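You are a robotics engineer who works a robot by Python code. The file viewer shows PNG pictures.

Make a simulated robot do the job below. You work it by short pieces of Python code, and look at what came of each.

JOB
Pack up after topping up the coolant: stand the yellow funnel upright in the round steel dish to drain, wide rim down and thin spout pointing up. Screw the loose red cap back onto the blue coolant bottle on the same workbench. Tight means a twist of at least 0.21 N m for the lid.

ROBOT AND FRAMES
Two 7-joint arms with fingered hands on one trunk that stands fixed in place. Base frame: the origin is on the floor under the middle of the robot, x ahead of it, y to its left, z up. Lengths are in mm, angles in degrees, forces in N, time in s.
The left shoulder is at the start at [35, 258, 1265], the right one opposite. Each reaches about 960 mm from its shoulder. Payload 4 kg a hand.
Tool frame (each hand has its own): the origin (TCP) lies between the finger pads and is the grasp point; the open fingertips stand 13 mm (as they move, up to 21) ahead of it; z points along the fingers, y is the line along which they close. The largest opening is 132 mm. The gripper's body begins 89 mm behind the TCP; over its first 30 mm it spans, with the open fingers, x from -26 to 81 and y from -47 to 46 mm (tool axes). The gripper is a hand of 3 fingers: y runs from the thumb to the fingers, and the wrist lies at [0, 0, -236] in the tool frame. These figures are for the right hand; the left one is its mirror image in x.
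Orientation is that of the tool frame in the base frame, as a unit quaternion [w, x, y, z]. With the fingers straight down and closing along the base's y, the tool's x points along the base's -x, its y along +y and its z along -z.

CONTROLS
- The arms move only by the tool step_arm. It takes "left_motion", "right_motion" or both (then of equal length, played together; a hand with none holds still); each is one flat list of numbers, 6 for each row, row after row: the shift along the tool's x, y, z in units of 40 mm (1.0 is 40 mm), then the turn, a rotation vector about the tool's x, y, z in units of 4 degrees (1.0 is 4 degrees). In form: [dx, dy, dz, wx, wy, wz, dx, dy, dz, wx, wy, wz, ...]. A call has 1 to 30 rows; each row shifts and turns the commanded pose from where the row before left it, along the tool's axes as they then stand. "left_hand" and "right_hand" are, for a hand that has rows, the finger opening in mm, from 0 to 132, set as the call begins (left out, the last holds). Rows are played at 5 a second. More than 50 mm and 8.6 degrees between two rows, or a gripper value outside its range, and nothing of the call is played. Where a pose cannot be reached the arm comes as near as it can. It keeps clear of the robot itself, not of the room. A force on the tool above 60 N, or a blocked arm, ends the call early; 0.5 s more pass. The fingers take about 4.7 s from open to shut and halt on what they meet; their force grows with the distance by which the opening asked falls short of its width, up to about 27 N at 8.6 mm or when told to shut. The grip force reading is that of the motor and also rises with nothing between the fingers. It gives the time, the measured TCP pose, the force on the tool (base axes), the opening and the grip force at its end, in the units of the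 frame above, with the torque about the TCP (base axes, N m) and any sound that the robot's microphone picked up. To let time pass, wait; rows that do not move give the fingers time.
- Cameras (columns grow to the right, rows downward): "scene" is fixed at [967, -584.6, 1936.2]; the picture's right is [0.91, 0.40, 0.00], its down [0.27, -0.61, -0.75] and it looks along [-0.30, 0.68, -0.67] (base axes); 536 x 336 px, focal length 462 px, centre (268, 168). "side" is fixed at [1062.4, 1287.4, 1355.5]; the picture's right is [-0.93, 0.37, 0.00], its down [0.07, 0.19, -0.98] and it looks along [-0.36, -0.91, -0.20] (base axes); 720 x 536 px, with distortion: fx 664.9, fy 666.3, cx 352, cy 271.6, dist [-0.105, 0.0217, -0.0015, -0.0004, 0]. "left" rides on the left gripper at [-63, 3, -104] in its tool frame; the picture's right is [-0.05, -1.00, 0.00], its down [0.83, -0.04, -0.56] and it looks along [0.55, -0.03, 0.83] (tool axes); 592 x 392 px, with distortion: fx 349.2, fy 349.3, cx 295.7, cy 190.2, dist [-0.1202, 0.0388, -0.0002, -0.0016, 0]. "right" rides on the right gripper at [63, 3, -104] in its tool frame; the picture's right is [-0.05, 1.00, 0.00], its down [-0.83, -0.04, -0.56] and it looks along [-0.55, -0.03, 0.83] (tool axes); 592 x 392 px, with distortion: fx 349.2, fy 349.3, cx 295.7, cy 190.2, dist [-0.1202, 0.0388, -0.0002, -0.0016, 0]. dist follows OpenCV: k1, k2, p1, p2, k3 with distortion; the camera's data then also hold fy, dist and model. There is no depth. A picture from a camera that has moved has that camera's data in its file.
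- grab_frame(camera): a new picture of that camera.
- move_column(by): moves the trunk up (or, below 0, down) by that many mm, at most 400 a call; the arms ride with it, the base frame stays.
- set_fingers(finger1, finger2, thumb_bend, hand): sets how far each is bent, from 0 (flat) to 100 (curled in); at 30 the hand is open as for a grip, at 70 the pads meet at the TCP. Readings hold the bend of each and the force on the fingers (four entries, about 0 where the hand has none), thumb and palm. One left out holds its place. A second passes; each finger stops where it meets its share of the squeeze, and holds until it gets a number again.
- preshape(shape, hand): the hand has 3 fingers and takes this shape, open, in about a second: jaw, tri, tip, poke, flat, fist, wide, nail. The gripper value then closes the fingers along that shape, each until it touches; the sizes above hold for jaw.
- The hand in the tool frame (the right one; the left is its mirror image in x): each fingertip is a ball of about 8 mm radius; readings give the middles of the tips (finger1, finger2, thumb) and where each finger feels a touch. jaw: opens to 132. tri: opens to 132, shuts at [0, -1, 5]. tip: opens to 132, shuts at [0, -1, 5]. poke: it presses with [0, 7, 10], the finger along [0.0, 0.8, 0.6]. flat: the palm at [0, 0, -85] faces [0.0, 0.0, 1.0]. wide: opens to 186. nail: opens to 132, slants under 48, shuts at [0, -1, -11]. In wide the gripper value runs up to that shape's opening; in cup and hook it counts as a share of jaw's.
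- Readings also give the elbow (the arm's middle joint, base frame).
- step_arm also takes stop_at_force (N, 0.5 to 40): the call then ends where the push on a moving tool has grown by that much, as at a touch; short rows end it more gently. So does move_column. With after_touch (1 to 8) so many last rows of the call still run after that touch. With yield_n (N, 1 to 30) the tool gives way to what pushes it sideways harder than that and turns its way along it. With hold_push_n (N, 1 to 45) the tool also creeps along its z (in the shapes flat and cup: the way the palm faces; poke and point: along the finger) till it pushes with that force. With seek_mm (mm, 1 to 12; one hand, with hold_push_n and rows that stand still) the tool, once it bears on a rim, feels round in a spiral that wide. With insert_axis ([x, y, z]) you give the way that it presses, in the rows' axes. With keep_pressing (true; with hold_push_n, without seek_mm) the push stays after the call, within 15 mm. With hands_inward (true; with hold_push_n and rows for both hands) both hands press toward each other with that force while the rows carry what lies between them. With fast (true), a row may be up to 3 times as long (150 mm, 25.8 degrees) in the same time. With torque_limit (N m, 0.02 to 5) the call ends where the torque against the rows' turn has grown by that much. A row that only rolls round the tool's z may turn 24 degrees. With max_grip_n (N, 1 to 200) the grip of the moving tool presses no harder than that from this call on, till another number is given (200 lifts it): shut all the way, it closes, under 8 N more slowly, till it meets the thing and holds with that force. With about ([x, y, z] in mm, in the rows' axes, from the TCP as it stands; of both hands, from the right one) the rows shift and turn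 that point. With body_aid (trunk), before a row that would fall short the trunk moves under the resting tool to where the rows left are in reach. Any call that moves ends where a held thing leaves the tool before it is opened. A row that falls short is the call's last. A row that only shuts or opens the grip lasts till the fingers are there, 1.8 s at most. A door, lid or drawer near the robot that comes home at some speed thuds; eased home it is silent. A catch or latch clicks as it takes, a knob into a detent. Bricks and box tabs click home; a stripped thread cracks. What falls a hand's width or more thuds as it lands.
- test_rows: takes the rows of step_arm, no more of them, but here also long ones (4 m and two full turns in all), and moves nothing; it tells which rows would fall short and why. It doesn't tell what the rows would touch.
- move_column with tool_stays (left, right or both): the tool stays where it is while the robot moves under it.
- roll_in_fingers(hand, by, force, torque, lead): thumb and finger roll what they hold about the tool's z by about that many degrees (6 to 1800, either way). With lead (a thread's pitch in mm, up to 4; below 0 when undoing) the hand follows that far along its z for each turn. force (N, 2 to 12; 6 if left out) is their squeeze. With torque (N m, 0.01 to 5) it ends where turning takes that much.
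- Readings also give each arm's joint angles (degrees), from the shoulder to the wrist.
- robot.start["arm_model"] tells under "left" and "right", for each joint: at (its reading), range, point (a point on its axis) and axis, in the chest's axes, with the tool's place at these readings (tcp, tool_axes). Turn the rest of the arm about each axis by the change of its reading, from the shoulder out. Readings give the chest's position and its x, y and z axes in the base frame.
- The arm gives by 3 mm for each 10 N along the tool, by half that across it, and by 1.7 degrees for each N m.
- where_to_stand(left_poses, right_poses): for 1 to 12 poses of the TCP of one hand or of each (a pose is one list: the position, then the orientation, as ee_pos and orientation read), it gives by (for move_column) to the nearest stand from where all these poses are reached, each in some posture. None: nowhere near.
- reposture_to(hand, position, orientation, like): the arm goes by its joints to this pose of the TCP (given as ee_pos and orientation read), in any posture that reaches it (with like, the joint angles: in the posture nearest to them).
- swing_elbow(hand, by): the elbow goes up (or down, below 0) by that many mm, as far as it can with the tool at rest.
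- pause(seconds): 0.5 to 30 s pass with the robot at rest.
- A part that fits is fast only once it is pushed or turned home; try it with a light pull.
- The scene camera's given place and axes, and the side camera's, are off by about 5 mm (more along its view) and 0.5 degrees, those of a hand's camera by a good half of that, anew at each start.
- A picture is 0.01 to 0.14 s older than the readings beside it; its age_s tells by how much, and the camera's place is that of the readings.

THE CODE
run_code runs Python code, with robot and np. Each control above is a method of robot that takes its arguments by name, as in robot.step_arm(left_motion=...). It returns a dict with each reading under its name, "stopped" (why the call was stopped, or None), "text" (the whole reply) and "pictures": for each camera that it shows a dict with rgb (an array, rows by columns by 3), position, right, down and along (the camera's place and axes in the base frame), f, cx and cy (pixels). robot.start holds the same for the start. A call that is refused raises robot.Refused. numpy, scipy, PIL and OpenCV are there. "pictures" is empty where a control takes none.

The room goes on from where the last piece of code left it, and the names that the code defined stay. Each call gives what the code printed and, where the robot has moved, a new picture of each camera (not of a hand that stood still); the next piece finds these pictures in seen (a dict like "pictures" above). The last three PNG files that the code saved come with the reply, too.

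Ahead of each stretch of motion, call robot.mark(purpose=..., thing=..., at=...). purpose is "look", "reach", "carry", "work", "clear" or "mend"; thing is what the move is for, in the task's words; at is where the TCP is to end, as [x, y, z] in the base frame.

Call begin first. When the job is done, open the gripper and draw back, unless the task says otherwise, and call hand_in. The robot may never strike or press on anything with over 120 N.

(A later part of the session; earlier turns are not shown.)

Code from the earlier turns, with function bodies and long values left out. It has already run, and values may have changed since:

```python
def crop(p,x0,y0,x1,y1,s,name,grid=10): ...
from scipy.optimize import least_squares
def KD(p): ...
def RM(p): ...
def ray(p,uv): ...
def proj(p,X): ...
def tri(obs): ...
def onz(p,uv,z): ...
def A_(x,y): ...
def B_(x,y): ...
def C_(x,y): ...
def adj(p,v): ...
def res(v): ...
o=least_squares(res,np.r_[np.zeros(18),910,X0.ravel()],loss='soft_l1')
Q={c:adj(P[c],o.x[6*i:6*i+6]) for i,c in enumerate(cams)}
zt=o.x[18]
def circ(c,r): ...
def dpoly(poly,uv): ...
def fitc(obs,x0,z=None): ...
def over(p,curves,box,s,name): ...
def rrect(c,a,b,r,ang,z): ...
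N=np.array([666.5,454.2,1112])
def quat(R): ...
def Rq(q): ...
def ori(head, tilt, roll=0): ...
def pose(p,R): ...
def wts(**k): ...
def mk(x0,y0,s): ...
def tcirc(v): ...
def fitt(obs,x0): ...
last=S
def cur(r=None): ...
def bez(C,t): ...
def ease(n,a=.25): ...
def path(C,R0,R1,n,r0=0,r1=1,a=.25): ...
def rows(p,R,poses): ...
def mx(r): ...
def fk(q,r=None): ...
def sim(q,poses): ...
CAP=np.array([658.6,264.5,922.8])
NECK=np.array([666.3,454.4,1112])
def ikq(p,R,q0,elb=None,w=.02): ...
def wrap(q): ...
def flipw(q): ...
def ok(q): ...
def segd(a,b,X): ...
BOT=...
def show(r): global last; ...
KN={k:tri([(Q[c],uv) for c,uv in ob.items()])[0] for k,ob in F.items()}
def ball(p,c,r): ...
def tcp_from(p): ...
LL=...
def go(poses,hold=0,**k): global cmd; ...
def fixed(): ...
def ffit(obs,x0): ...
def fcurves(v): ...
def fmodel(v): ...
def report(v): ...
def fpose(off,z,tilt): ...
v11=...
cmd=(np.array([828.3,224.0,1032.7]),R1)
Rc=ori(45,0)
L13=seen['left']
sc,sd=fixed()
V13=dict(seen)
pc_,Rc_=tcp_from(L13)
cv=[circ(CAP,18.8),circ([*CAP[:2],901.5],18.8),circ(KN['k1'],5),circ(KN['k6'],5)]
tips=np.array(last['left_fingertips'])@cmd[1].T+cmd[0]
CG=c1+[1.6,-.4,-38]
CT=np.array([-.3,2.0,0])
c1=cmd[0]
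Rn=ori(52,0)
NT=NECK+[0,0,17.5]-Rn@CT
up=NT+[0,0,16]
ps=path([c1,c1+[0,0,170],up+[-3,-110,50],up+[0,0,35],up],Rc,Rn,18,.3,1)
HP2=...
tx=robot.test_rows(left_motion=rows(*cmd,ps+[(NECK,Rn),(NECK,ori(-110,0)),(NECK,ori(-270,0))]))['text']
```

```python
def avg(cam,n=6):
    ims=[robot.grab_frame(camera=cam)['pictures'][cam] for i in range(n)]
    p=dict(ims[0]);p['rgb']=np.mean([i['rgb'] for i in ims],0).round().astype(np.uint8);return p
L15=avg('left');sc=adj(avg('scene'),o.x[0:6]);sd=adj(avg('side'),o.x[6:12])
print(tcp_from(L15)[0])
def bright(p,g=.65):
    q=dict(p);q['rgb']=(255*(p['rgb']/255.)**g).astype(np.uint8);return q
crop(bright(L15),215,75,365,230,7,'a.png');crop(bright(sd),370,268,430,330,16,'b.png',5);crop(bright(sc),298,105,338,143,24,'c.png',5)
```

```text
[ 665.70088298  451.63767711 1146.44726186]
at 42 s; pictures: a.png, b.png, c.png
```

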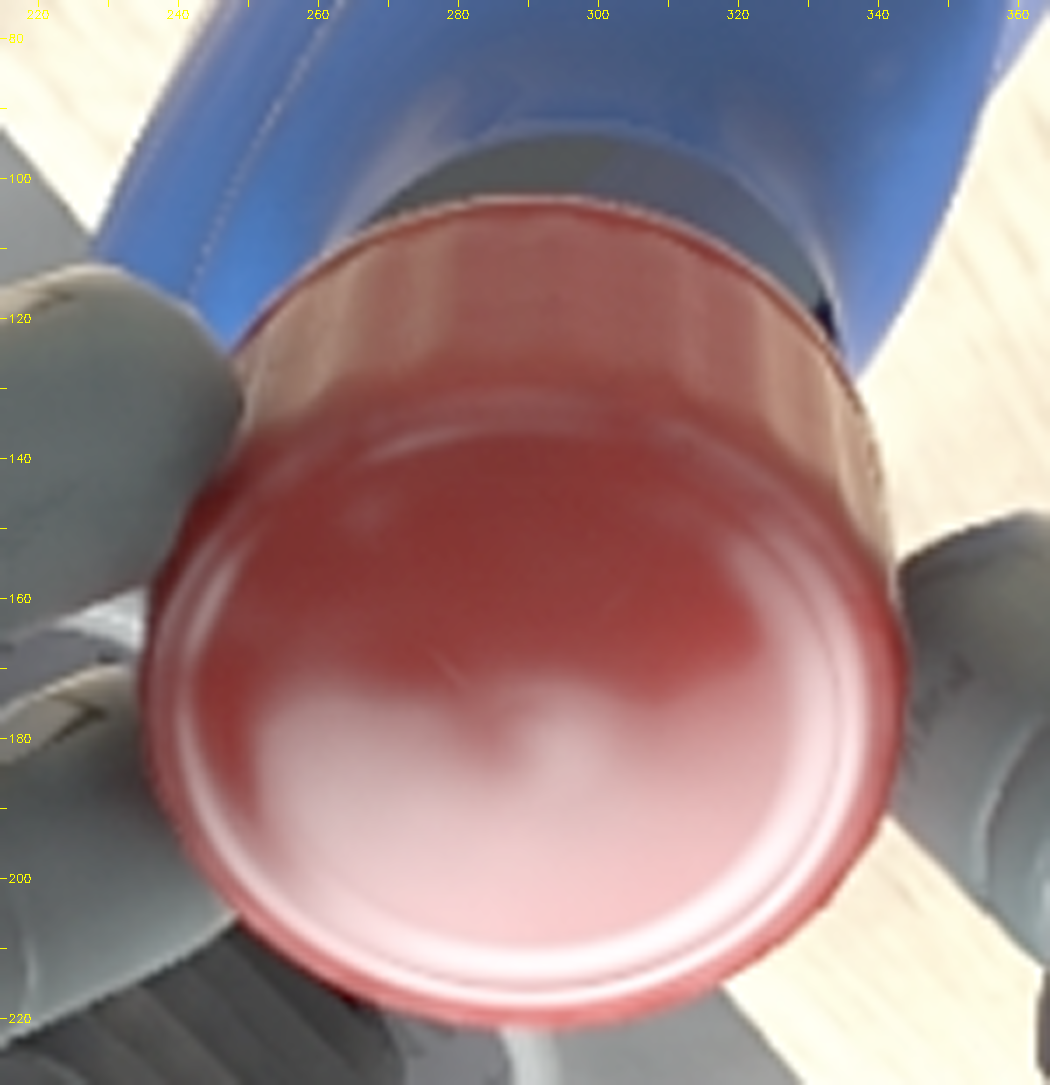

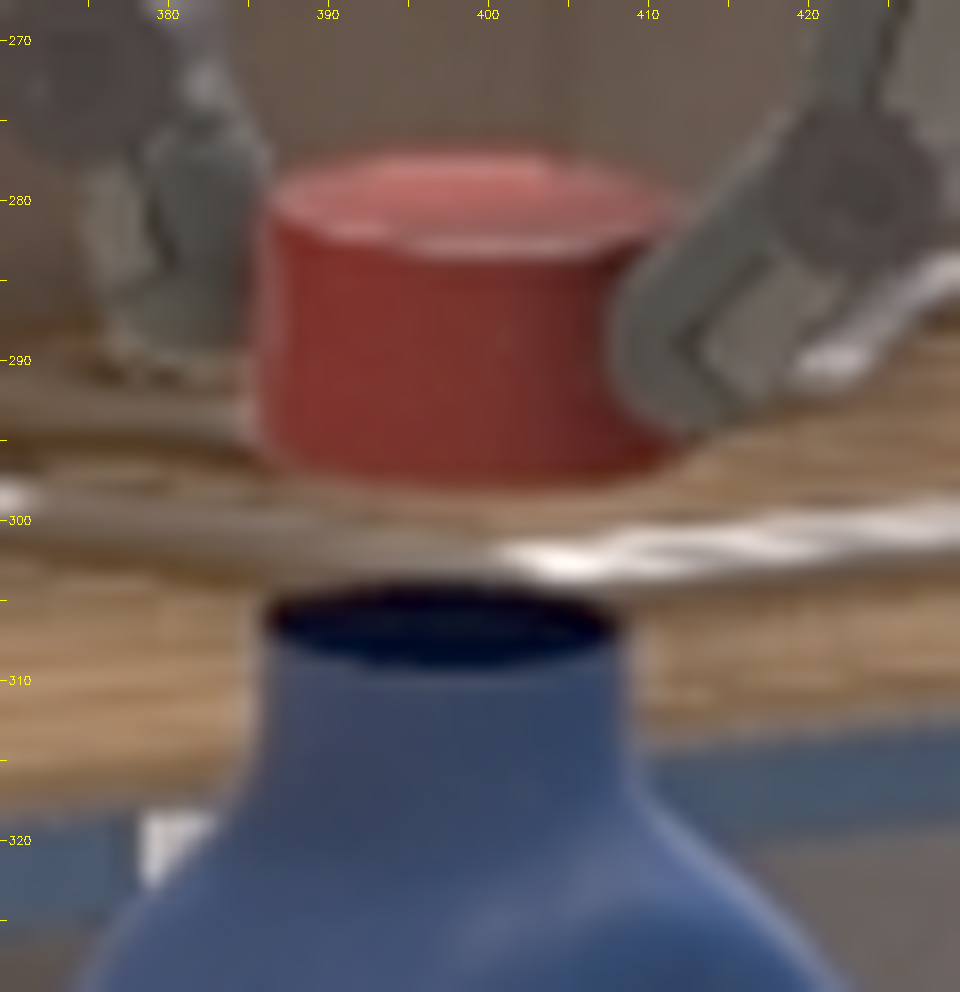

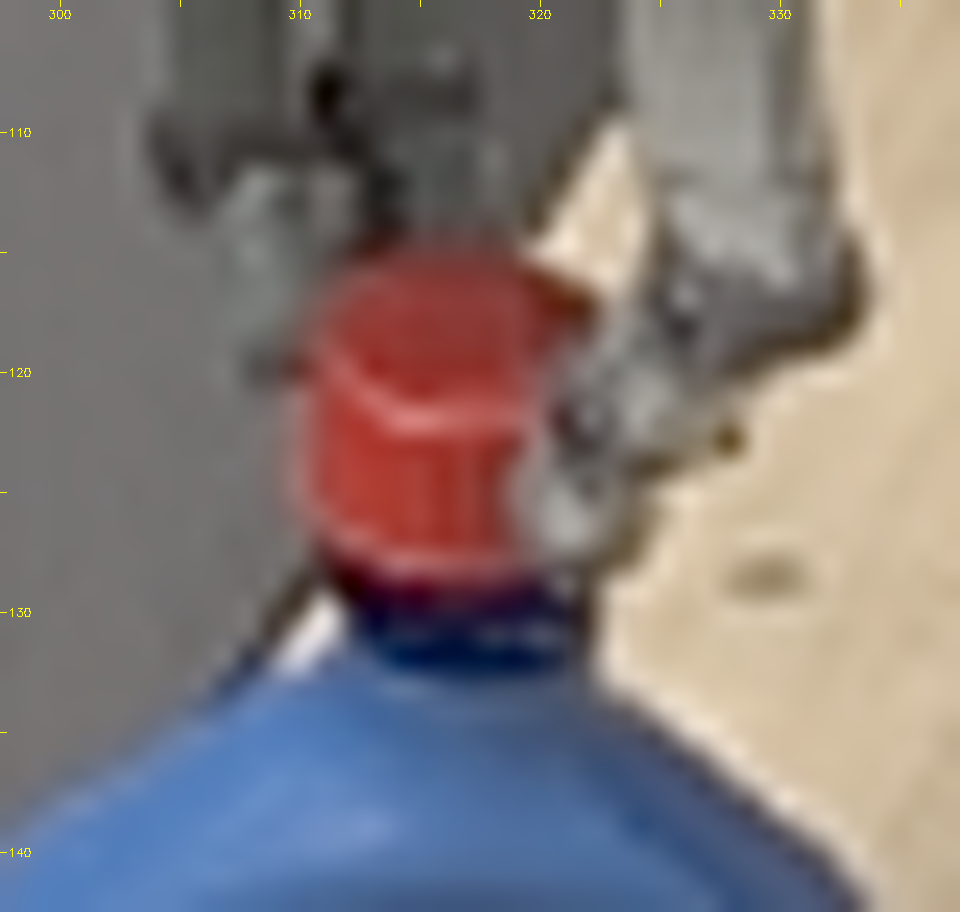

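```python
ha=mk(215,75,7);sb=mk(370,268,16);cc_=mk(298,105,24)
OB={'capb':[(L15,1,[ha(*q) for q in [(530,196),(400,217),(290,285),(680,228),(790,305),(860,400)]]),(sd,0,[sb(*q) for q in [(247,432),(460,490),(330,478),(620,474)]]),(sc,0,[cc_(*q) for q in [(292,490),(445,603),(350,575)]])],
'capt':[(L15,1,[ha(*q) for q in [(140,700),(909,690),(525,1029),(240,918),(800,930),(370,1003),(690,1000)]]),(sd,0,[sb(*q) for q in [(255,215),(470,155)]]),(sc,0,[cc_(*q) for q in [(300,350),(450,238)]])],
'neck':[(L15,1,[ha(*q) for q in [(570,131),(470,151),(375,212),(690,157),(770,222),(825,300)]]),(sd,0,[sb(*q) for q in [(263,620),(627,622),(445,581),(445,668)]]),(sc,0,[cc_(*q) for q in [(470,680),(598,600)]]),(Q['scene'],0,[A_(*q) for q in [(462,100),(515,101),(488,86),(488,116)]])]}
def f(v):
    C={'capb':circ(v[:3],v[3]),'capt':circ([v[0],v[1],v[2]+v[4]],v[3]),'neck':circ(v[5:8],v[8])};r=[]
    for k,ob in OB.items():
        for p,h,pts in ob:
            if h:p=adj(p,np.r_[v[9:12],0,0,0])
            pl=proj(p,C[k]);r+=[dpoly(pl,np.array(u))/.4 for u in pts]
    return r+list(v[9:12]/2)
oo=least_squares(f,[664.5,453,1129,19,20,666.3,454.4,1112,16,0,0,0]);v=oo.x;print(v.round(2),np.abs(oo.fun).max());print('neck-cap',(v[5:8]-v[:3]).round(2))
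pc_,Rc_=tcp_from(adj(L15,np.r_[v[9:12],0,0,0]));print('cap bottom in tool',Rc_.T@(v[:3]-pc_))
vN=v.copy()
```

```text
[ 663.7   452.73 1128.39   19.24   21.86  666.21  452.49 1112.29   16.25   -0.26    0.25    2.11] 2.8991518520413204
neck-cap [  2.51  -0.25 -16.11]
cap bottom in tool [ 0.39115006  1.86867226 20.16258783]
at 42 s; pictures: none, as the robot has not moved
```

```python
c1=cmd[0].copy();c15=c1.copy();m15=np.array([665.7,451.7,1147.])
dxy=np.array([2.7,.4,0])
ps=[(c1+dxy*s+[0,0,-z],Rn) for s,z in [(.5,3),(.9,7.5),(1,12),(1,15),(1,17.5),(1,20),(1,22),(1,24),(1,26),(1,28),(1,30),(1,32),(1,34),(1,36)]]
r=go(ps,stop_at_force=3.5)
print(cur()[0]-m15)
```

```text
(14, np.float64(4.6), np.float64(0.0))
t 43.1
stopped stopped in row 4 (left hand): the force on the tool changed by as much as was asked; the commanded pose now lies on the row's line, as far along as the tool got
left_ee_pos [670.0, 453.3, 1139.8]
left_orientation [0.0, -0.437, 0.899, 0.001]
left_force [-0.9, -1.1, -0.1]
left_wrist_torque [-0.01, 0.02, 0.0]
left_width 31.3
left_finger_force 22.8
left_finger forces [11.2, 11.0, 0.0, 0.0, 21.3, 0.0]
left_fingertips [[-12.0, 23.6, 4.9], [11.9, 23.0, 4.4], [-0.6, -22.8, 4.1]]
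left_joint angles [88.5, 43.2, -60.7, 65.4, 74.6, -110.9, 160.2]
left_elbow [298.7, 471.5, 1252.5]
chest position [0.1, 2.1, 1266.6]
left_touch [[-9.8, 18.7, 4.8], [9.5, 18.4, 5.5], [0.7, -17.2, 3.5]]
left joints allow a turn about the tool's z of [330.0, -10.0]
stopped in row 4 (left hand) the force on the tool changed by as much as was asked; the commanded pose now lies on the row's line, as far along as the tool got
err [-0.4 -0.  30.3] [ 0.1   0.05 -0.15]
[ 4.3  1.6 -7.2]
at 43 s; pictures: scene, left, side
```

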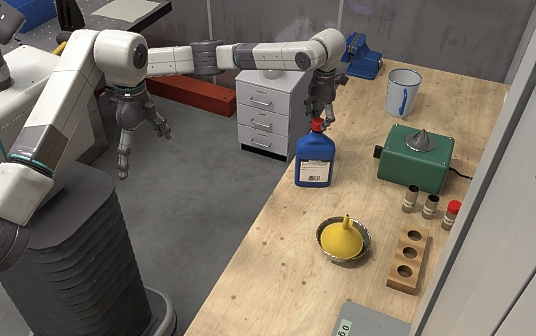

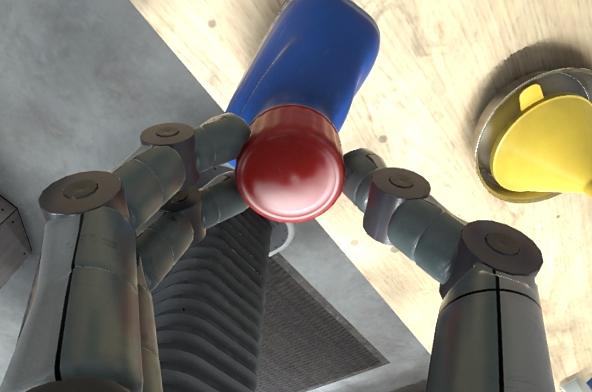

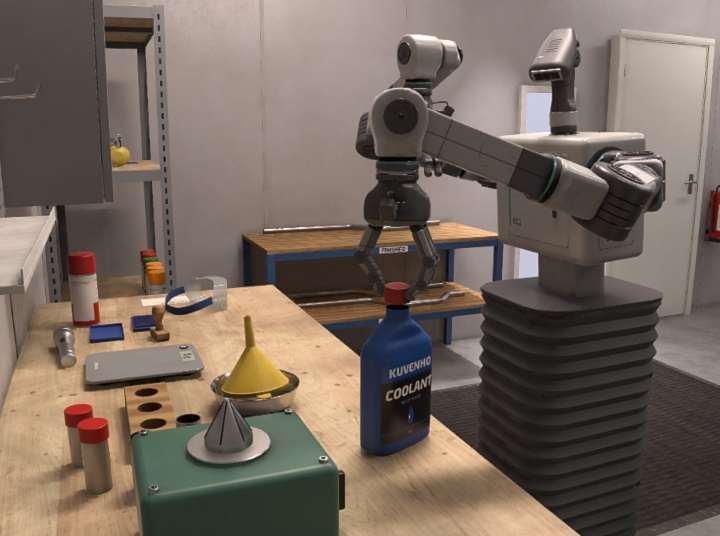

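```python
def look():
    global sc,sd,LL
    LL=avg('left',3);sc=adj(avg('scene',4),o.x[0:6]);sd=adj(avg('side',4),o.x[6:12])
    print('tcp by camera',tcp_from(LL)[0].round(1))
    cv=[circ(NECK,16.6),rrect(N,55,27,12,21,zt+4),rrect(N,55,27,12,21,1050)]
    over(bright(sd),cv,(345,260,450,465),5,'a.png');crop(bright(sd),370,268,430,330,16,'b.png',5);over(bright(sc),cv,(283,105,348,195),11,'c.png')
look()
```

```text
tcp by camera [ 667.6  452.8 1139.4]
at 43 s; pictures: a.png, b.png, c.png
```

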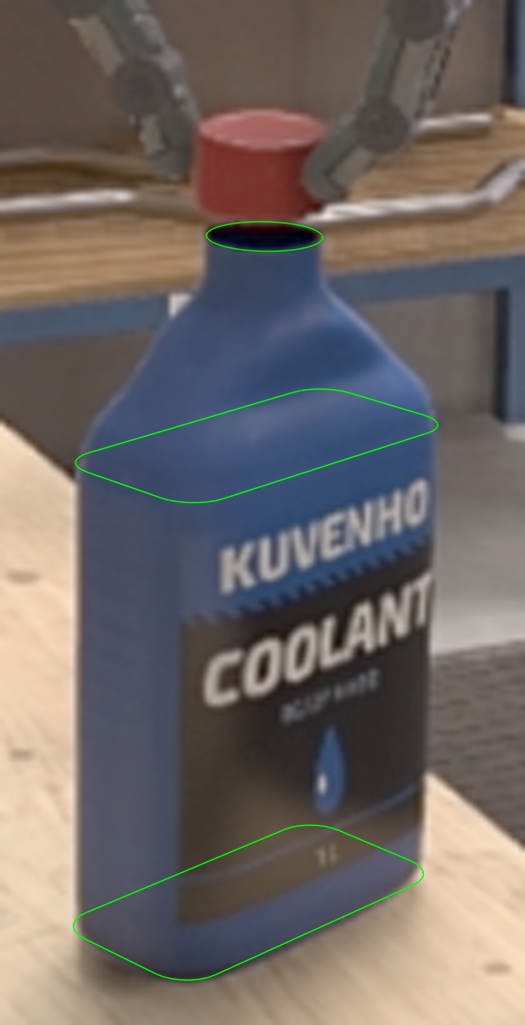

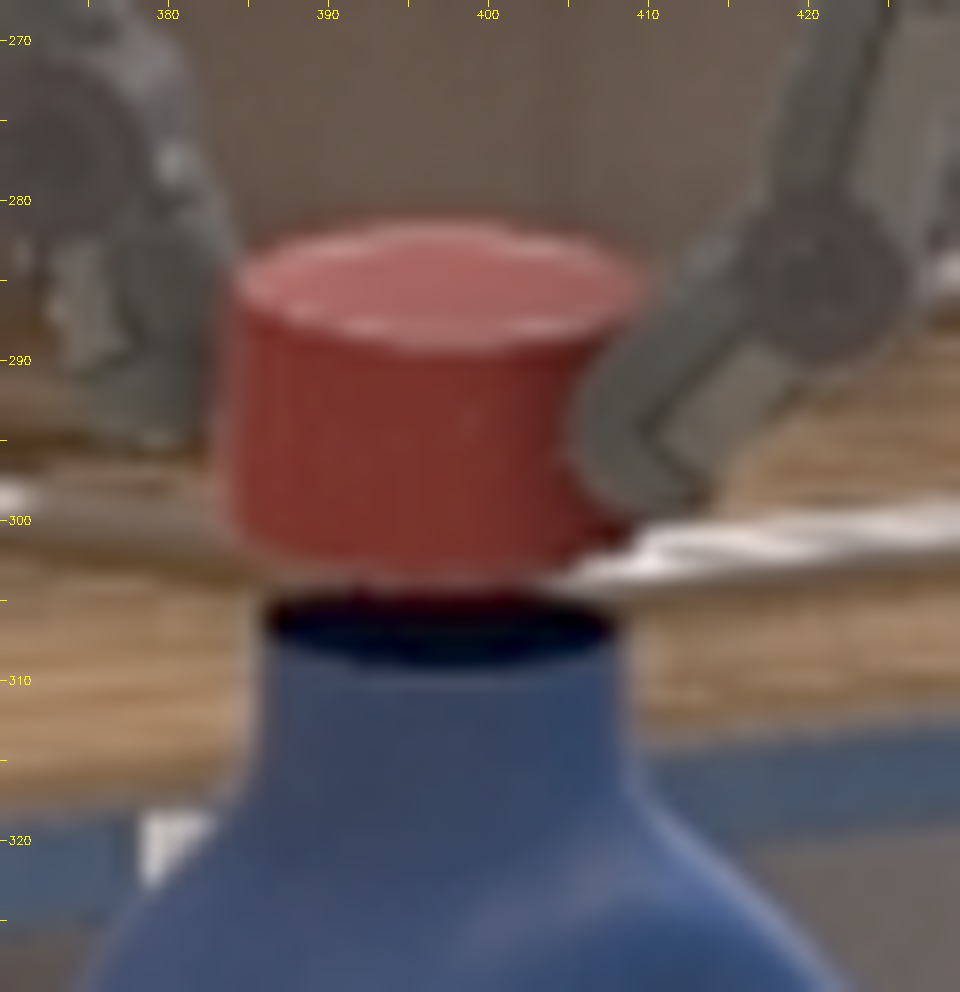

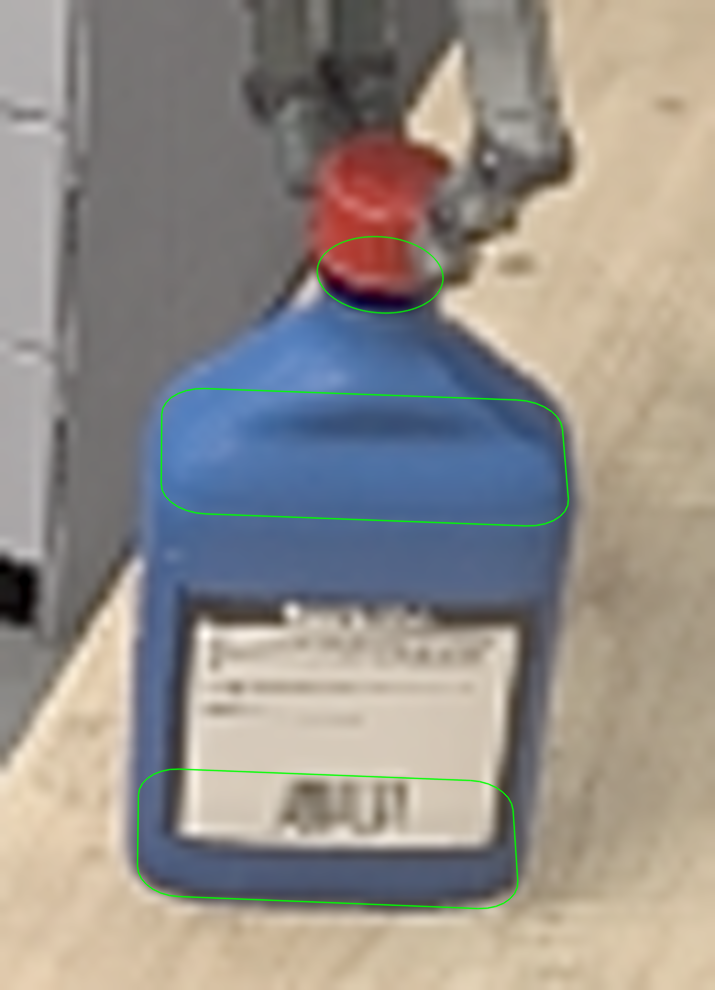

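```python
L16=LL;sd16=sd;sc16=sc
crop(bright(L16),215,75,365,230,7,'a.png')
d=np.abs(sd['rgb'].astype(int)-V13['side']['rgb'].astype(int))*5
q=dict(sd);q['rgb']=d.clip(0,255).astype(np.uint8);crop(q,345,260,450,465,5,'b.png')
crop(bright(sc),298,105,338,143,24,'c.png',5)
r=robot.pause(seconds=0.6);print(r['text'])
```

```text
t: 43.8
left_ee_pos: [670.1, 453.4, 1139.9]
left_orientation: [0.0, -0.437, 0.899, 0.001]
left_force: [-1.0, -2.0, 0.0]
left_mean force: [-1.15, -0.79, -0.05]
left_wrist_torque: [0.0, 0.01, -0.02]
left_width: 31.3
left_finger_force: 22.8
left_shape: tip
left_bend: [60.0, 61.0, 61.0]
left_finger forces: [11.3, 10.9, 0.0, 0.0, 21.2, 0.0]
left_fingertips: [[-12.0, 23.6, 4.9], [11.9, 23.0, 4.4], [-0.6, -22.8, 4.1]]
left_touch: [[-10.6, 18.6, 5.7], [9.3, 19.4, 4.8], [0.1, -16.7, 4.1]]
left_joint angles: [88.5, 43.2, -60.7, 65.4, 74.6, -110.9, 160.2]
left_elbow: [303.6, 471.1, 1251.2]
right_ee_pos: [415.8, 6.7, 1279.7]
right_orientation: [0.0, 0.0, 1.0, 0.0]
right_force: [0.0, -0.1, 0.0]
right_mean force: [0.13, -0.34, 0.29]
right_wrist_torque: [0.01, -0.02, 0.05]
right_width: 131.8
right_finger_force: 0.0
right_shape: jaw
right_bend: [30.0, 30.0, 30.0]
right_finger forces: [0.1, 0.0, 0.0, 0.0, 0.1, 0.1]
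right_fingertips: [[11.8, 73.9, 4.2], [-12.5, 74.3, 4.9], [0.7, -75.5, 4.7]]
right_joint angles: [106.5, 17.9, -62.6, 107.0, 112.1, -115.2, 6.9]
right_elbow: [353.4, -336.8, 1351.0]
trunk travel left (down, up): [-293.0, 168.0]
chest position: [0.1, 2.0, 1266.6]
chest axes: [[0.997, -0.0001, -0.078], [0.0, 1.0, -0.0012], [0.078, 0.0012, 0.997]]
at 44 s; pictures: scene, side, a.png, b.png, c.png
```

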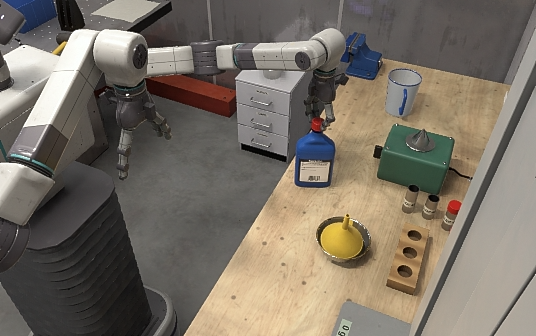

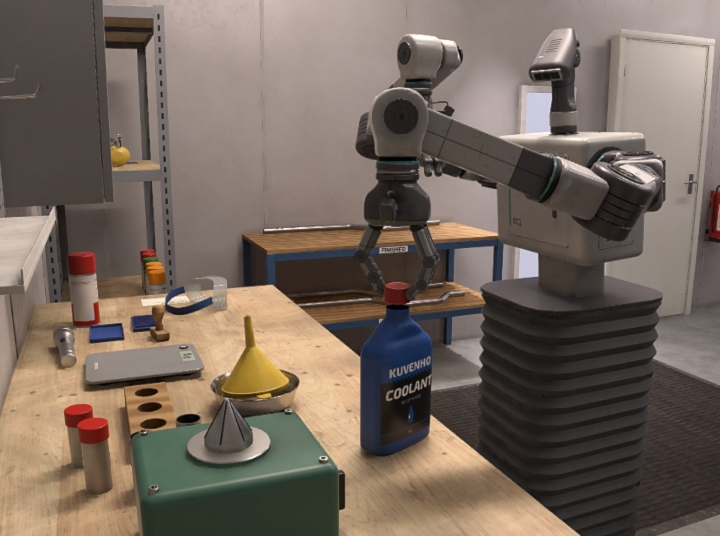

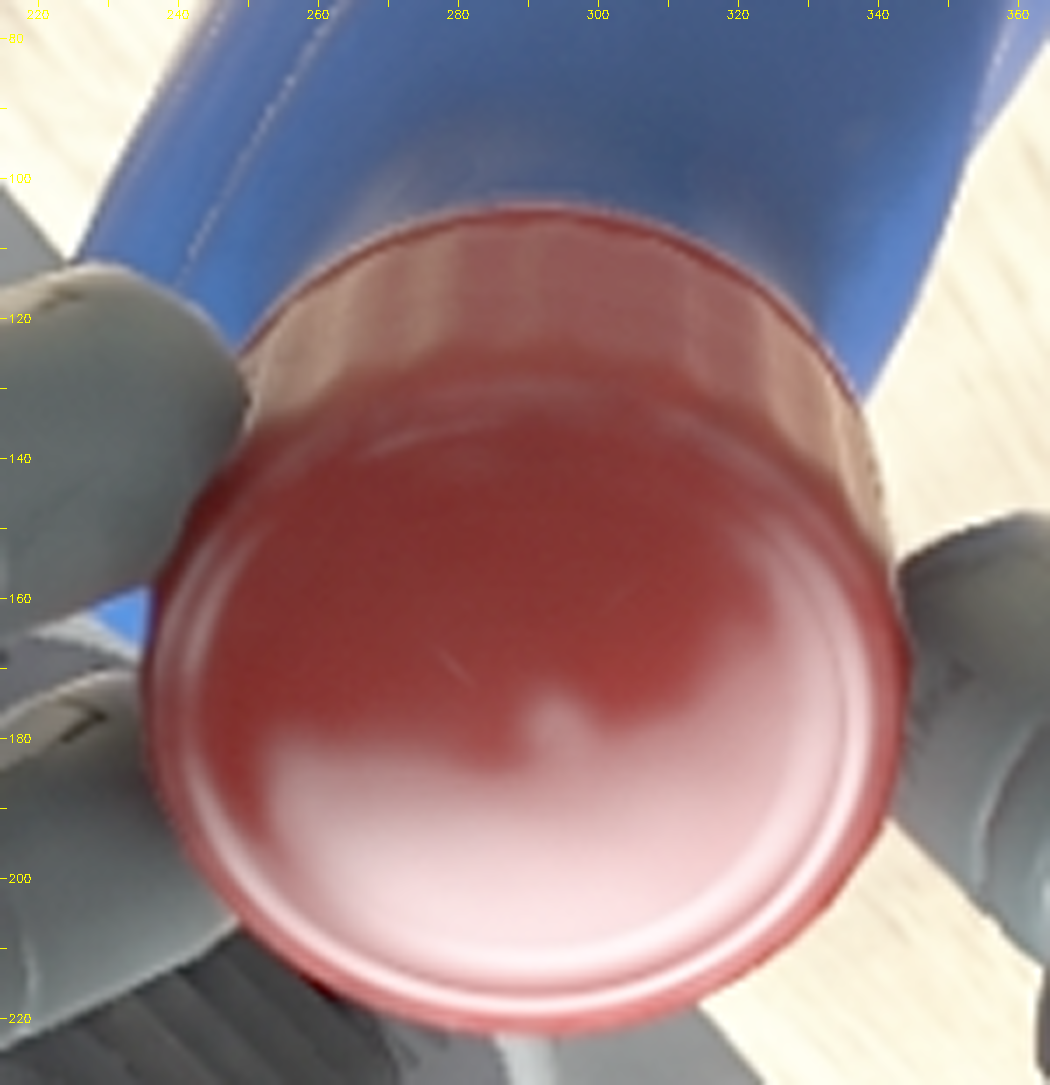

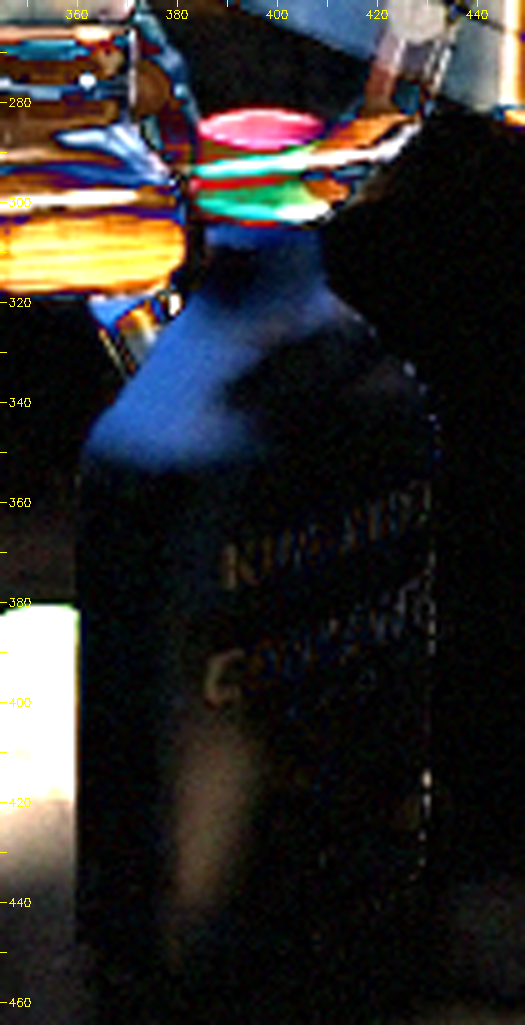

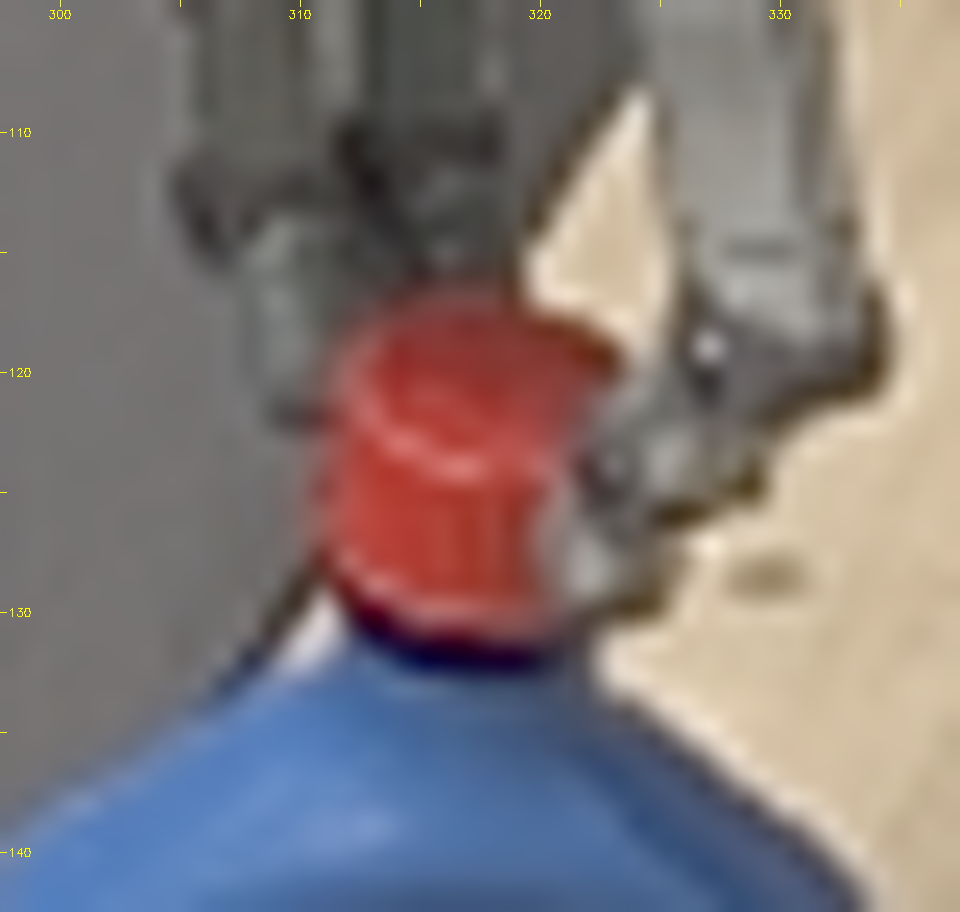

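```python
m16=np.array([668.9,452.8,1139.6]);cmd=(m16.copy(),Rn)
ps=[(m16+[-.4,-.3,0],Rn),(m16+[-.7,-.5,0],Rn)]
r=go(ps,hold=4,hold_push_n=6)
print(cur()[0]-m16)
look()
```

```text
(6, np.float64(0.5), np.float64(0.0))
t 45.3
stopped None
left_ee_pos [668.6, 451.6, 1124.7]
left_orientation [0.0, -0.437, 0.899, 0.002]
left_force [-0.8, -2.1, 0.5]
left_wrist_torque [0.04, 0.05, 0.04]
left_width 31.3
left_finger_force 23.6
left_finger forces [12.1, 10.9, 0.0, 0.0, 21.7, 0.0]
left_fingertips [[-12.0, 23.6, 4.9], [11.9, 23.0, 4.4], [-0.6, -22.8, 4.1]]
left_joint angles [87.0, 43.7, -60.5, 66.4, 74.4, -109.9, 160.5]
left_elbow [299.4, 473.5, 1248.4]
chest position [-0.2, 0.9, 1266.8]
left_mean force [-0.59, -0.96, 0.43]
left_touch [[-10.5, 19.3, 5.5], [9.1, 18.1, 5.3], [-0.5, -17.3, 4.3]]
right_mean force [0.13, -0.36, 0.05]
left joints allow a turn about the tool's z of [330.0, -10.0]
err [  0.4  -0.7 -14.9] [ 0.21  0.1  -0.15]
[ -0.3  -1.2 -14.9]
tcp by camera [ 667.2  452.4 1126. ]
at 45 s; pictures: scene, left, side, a.png, b.png, c.png
```

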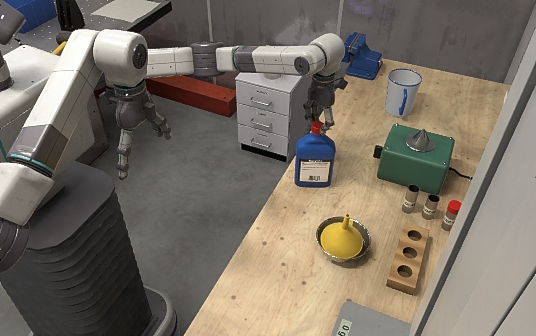

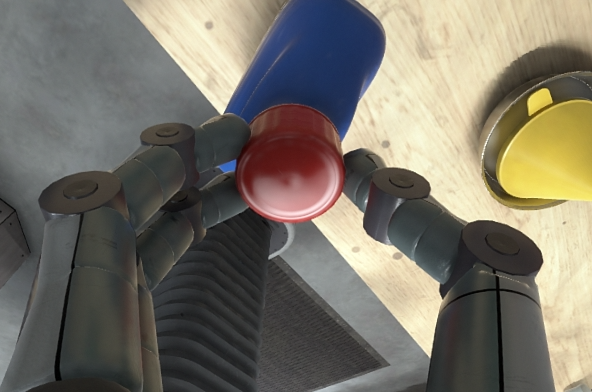

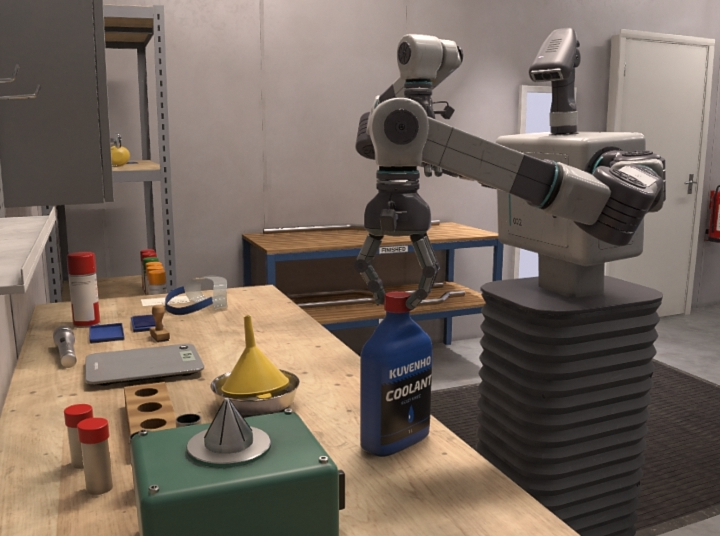

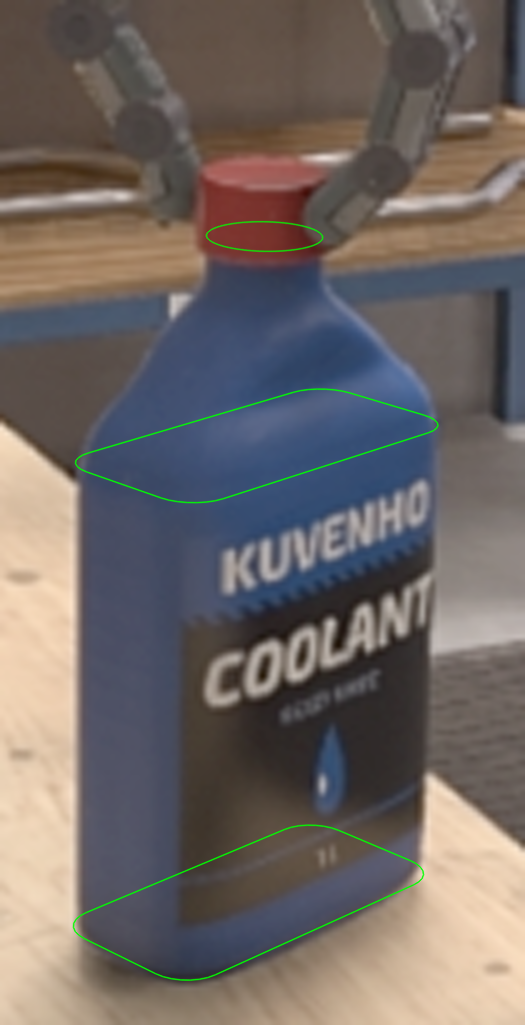

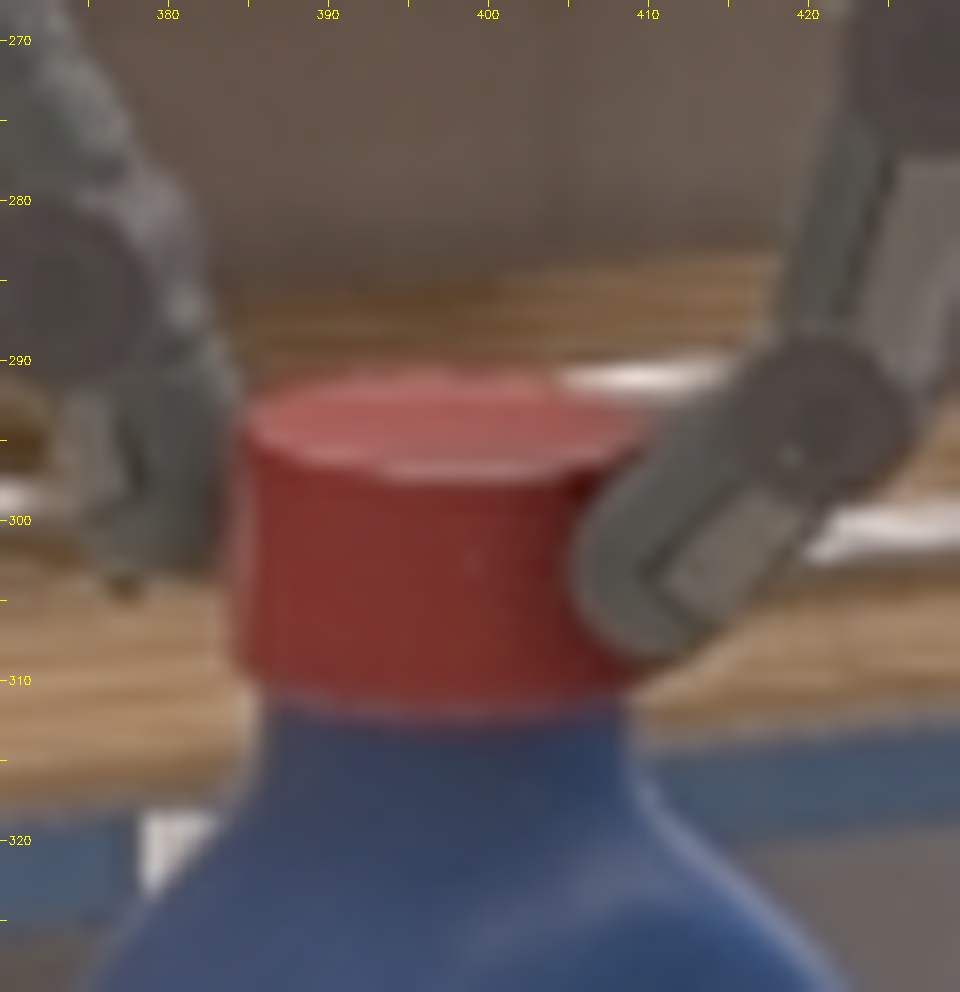

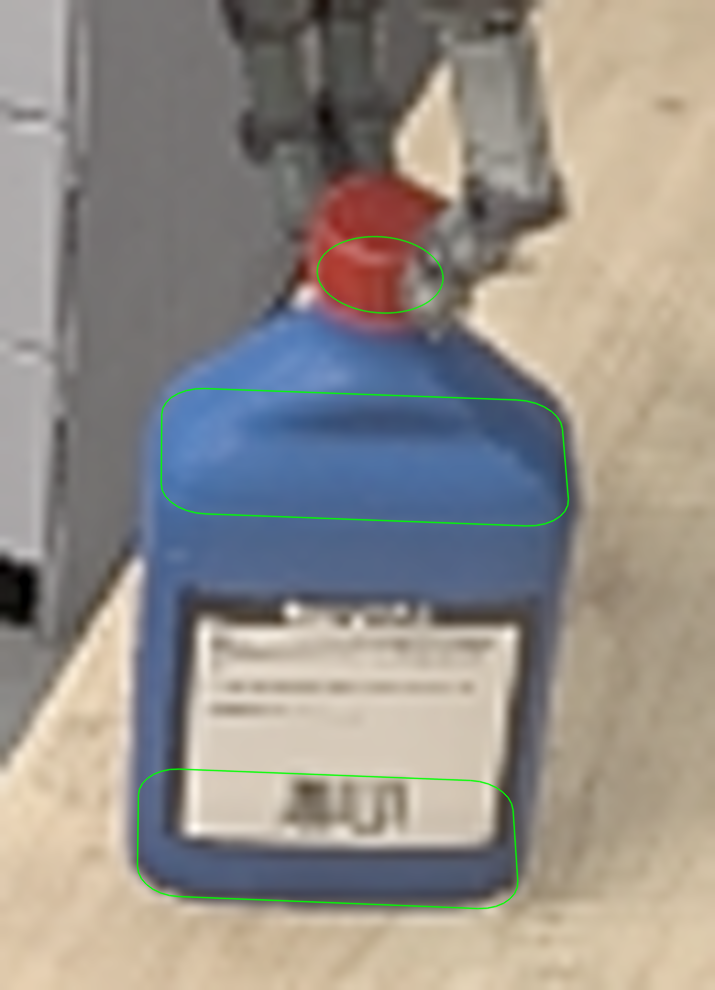

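```python
m17=np.array([667.9,452.0,1125.4]);cmd=(m17.copy(),Rn)
r=go([(m17+[-.2,-.4,0],Rn)],hold=5,hold_push_n=7)
print(cur()[0]-m17);print([l for l in r['text'].split('\n') if not l.startswith(('left_','right_'))])
look()
```

```text
(6, np.float64(0.4), np.float64(0.0))
t 46.6
stopped None
left_ee_pos [668.7, 451.5, 1124.2]
left_orientation [0.001, -0.438, 0.899, 0.002]
left_force [-1.1, -0.2, 6.9]
left_wrist_torque [0.08, 0.04, 0.02]
left_width 31.0
left_finger_force 23.9
left_finger forces [12.9, 10.7, 0.0, 0.0, 23.0, 0.0]
left_fingertips [[-12.0, 23.6, 4.9], [11.9, 23.0, 4.4], [-0.6, -22.8, 4.1]]
left_joint angles [86.8, 43.7, -60.5, 66.5, 74.2, -109.7, 160.5]
left_elbow [297.0, 475.2, 1245.6]
chest position [-0.5, 0.7, 1266.8]
left_mean force [0.13, -0.26, 6.44]
left_touch [[-10.3, 19.0, 4.8], [9.1, 18.6, 4.6], [0.2, -17.6, 3.9]]
right_mean force [0.08, -0.01, -0.11]
left joints allow a turn about the tool's z of [330.0, -10.0]
err [ 1.  -0.1 -1.2] [ 0.26 -0.   -0.05]
[ 0.8 -0.5 -1.2]
['t: 46.6', "left joints allow a turn about the tool's z of: [330.0, -10.0]", 'trunk travel left (down, up): [-293.0, 168.0]', 'chest position: [-0.5, 0.7, 1266.8]', 'chest axes: [[0.997, 0.0, -0.0774], [0.0, 1.0, -0.0008], [0.0774, 0.0008, 0.997]]']
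tcp by camera [ 667.9  452.9 1126.1]
at 47 s; pictures: scene, side, a.png, b.png, c.png
```

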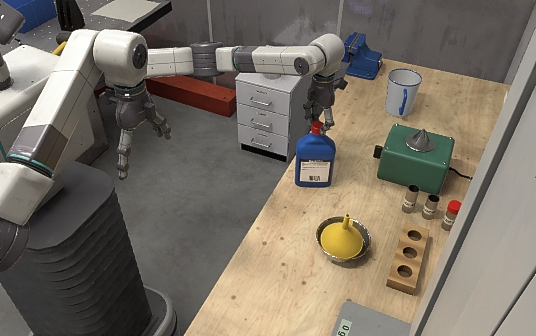

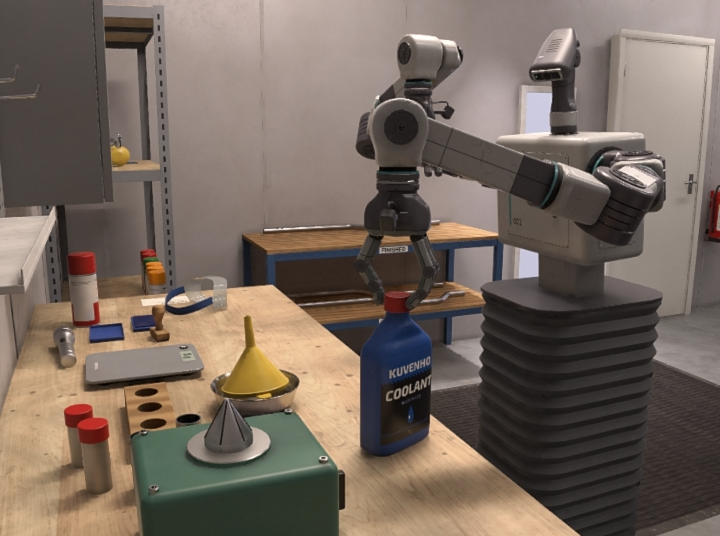

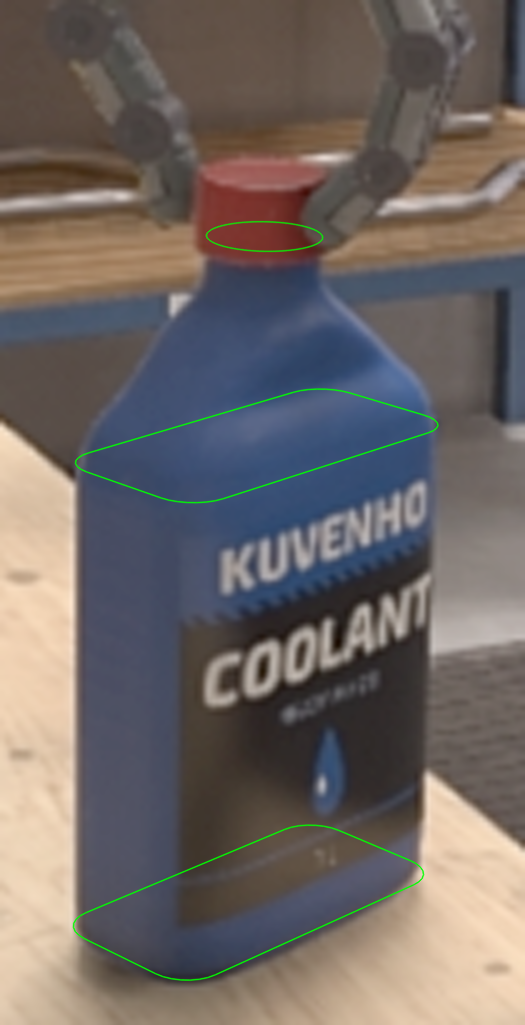

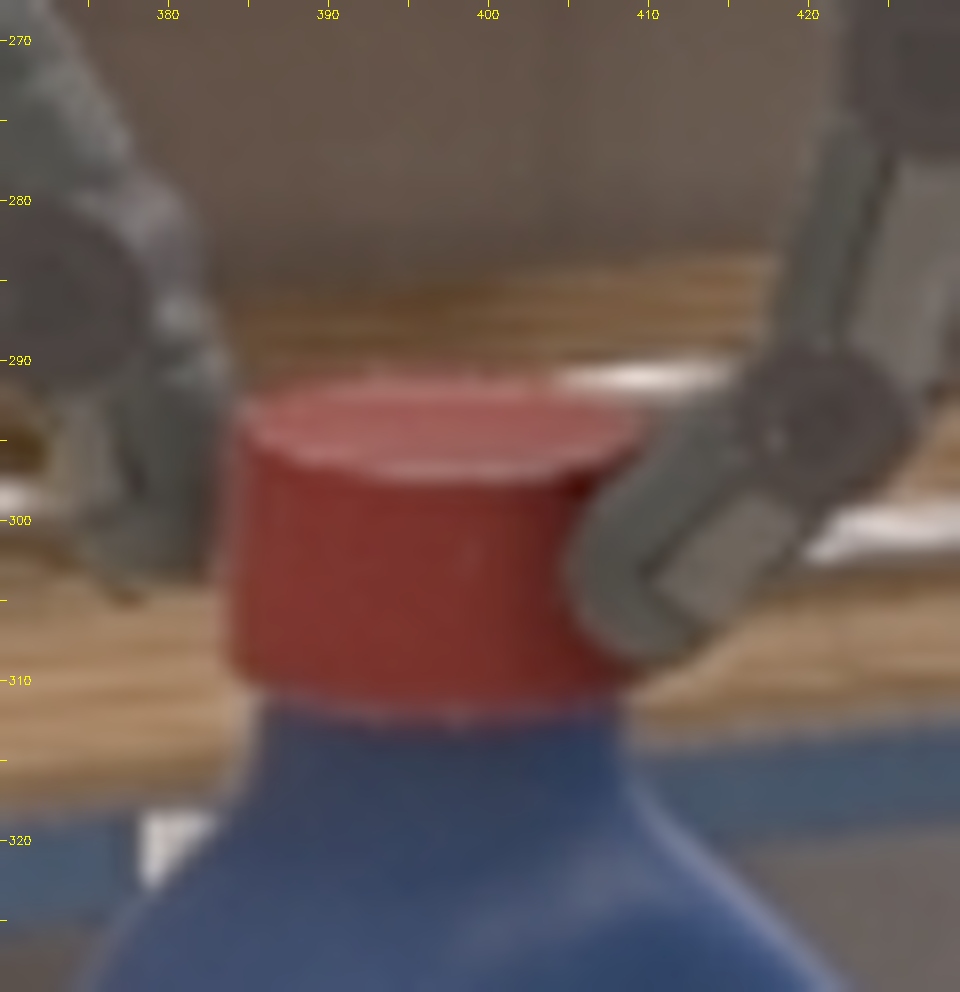

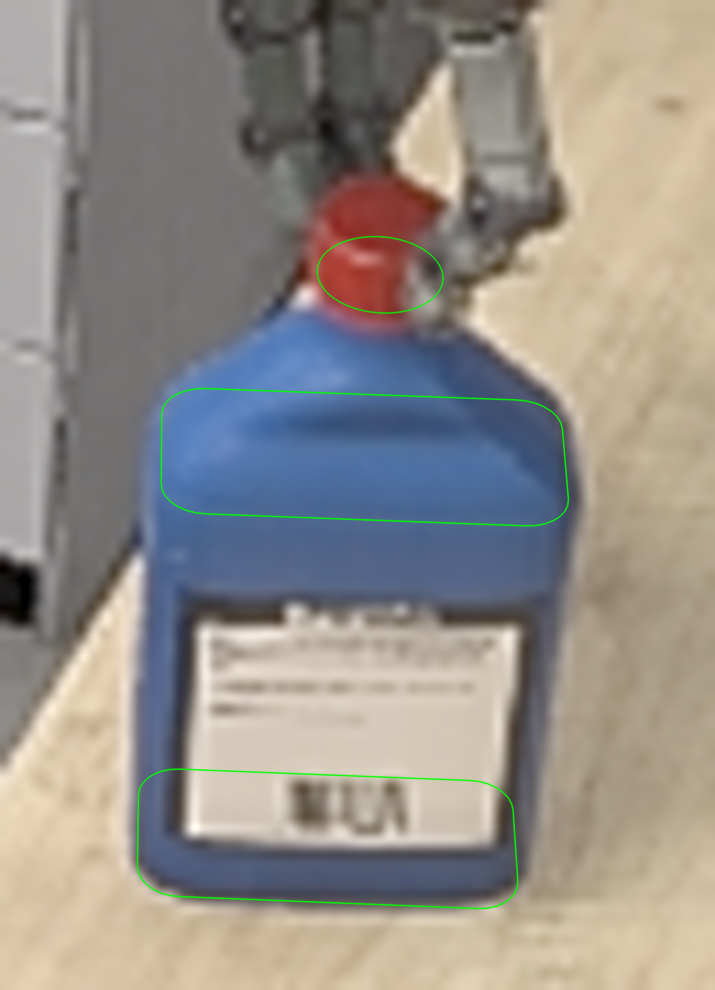

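```python
sd18=sd;sc18=sc;L18=LL
robot.mark(purpose='work',thing='red cap',at=[666.5,453.5,1121.])
def heading(r=None):
    R=cur(r)[1];return np.degrees(np.arctan2(-R[1,0],-R[0,0]))
def turn(steps,**k):
    m=[]
    for s in steps: m+=[0,0,0,0,0,s/4]
    r=robot.step_arm(left_motion=[float(x) for x in m],about=[0,1.9,0],**k);show(r);print('heading',heading().round(1));return r
r=turn([5,10]+[14]*14+[10,8]+[7]*12,hold_push_n=12,torque_limit=0.15)
look()
```

```text
t 51.8
stopped stopped in row 24 (left hand): the torque grew by the amount asked; the commanded pose is now the measured one
left_ee_pos [668.5, 455.4, 1123.2]
left_orientation [0.0, 0.98, -0.197, 0.004]
left_force [-0.4, -1.0, 4.1]
left_wrist_torque [-0.09, 0.06, -0.04]
left_width 31.3
left_finger_force 24.1
left_finger forces [13.2, 12.0, 0.1, 0.0, 23.1, 0.0]
left_fingertips [[-12.0, 23.6, 4.9], [11.9, 23.0, 4.4], [-0.6, -22.8, 4.1]]
left_joint angles [89.0, 45.2, -65.0, 66.9, 77.5, -107.4, -94.0]
left_elbow [295.7, 478.3, 1253.5]
chest position [0.0, 1.1, 1266.6]
left_touch [[-10.5, 19.1, 4.5], [9.0, 18.8, 5.3], [-0.4, -16.8, 4.4]]
left joints allow a turn about the tool's z of [70.0, -270.0]
stopped in row 24 (left hand) the torque grew by the amount asked; the commanded pose is now the measured one
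heading 157.3
tcp by camera [ 668.8  455.5 1122.1]
at 52 s; pictures: scene, left, side, a.png, b.png, c.png
```

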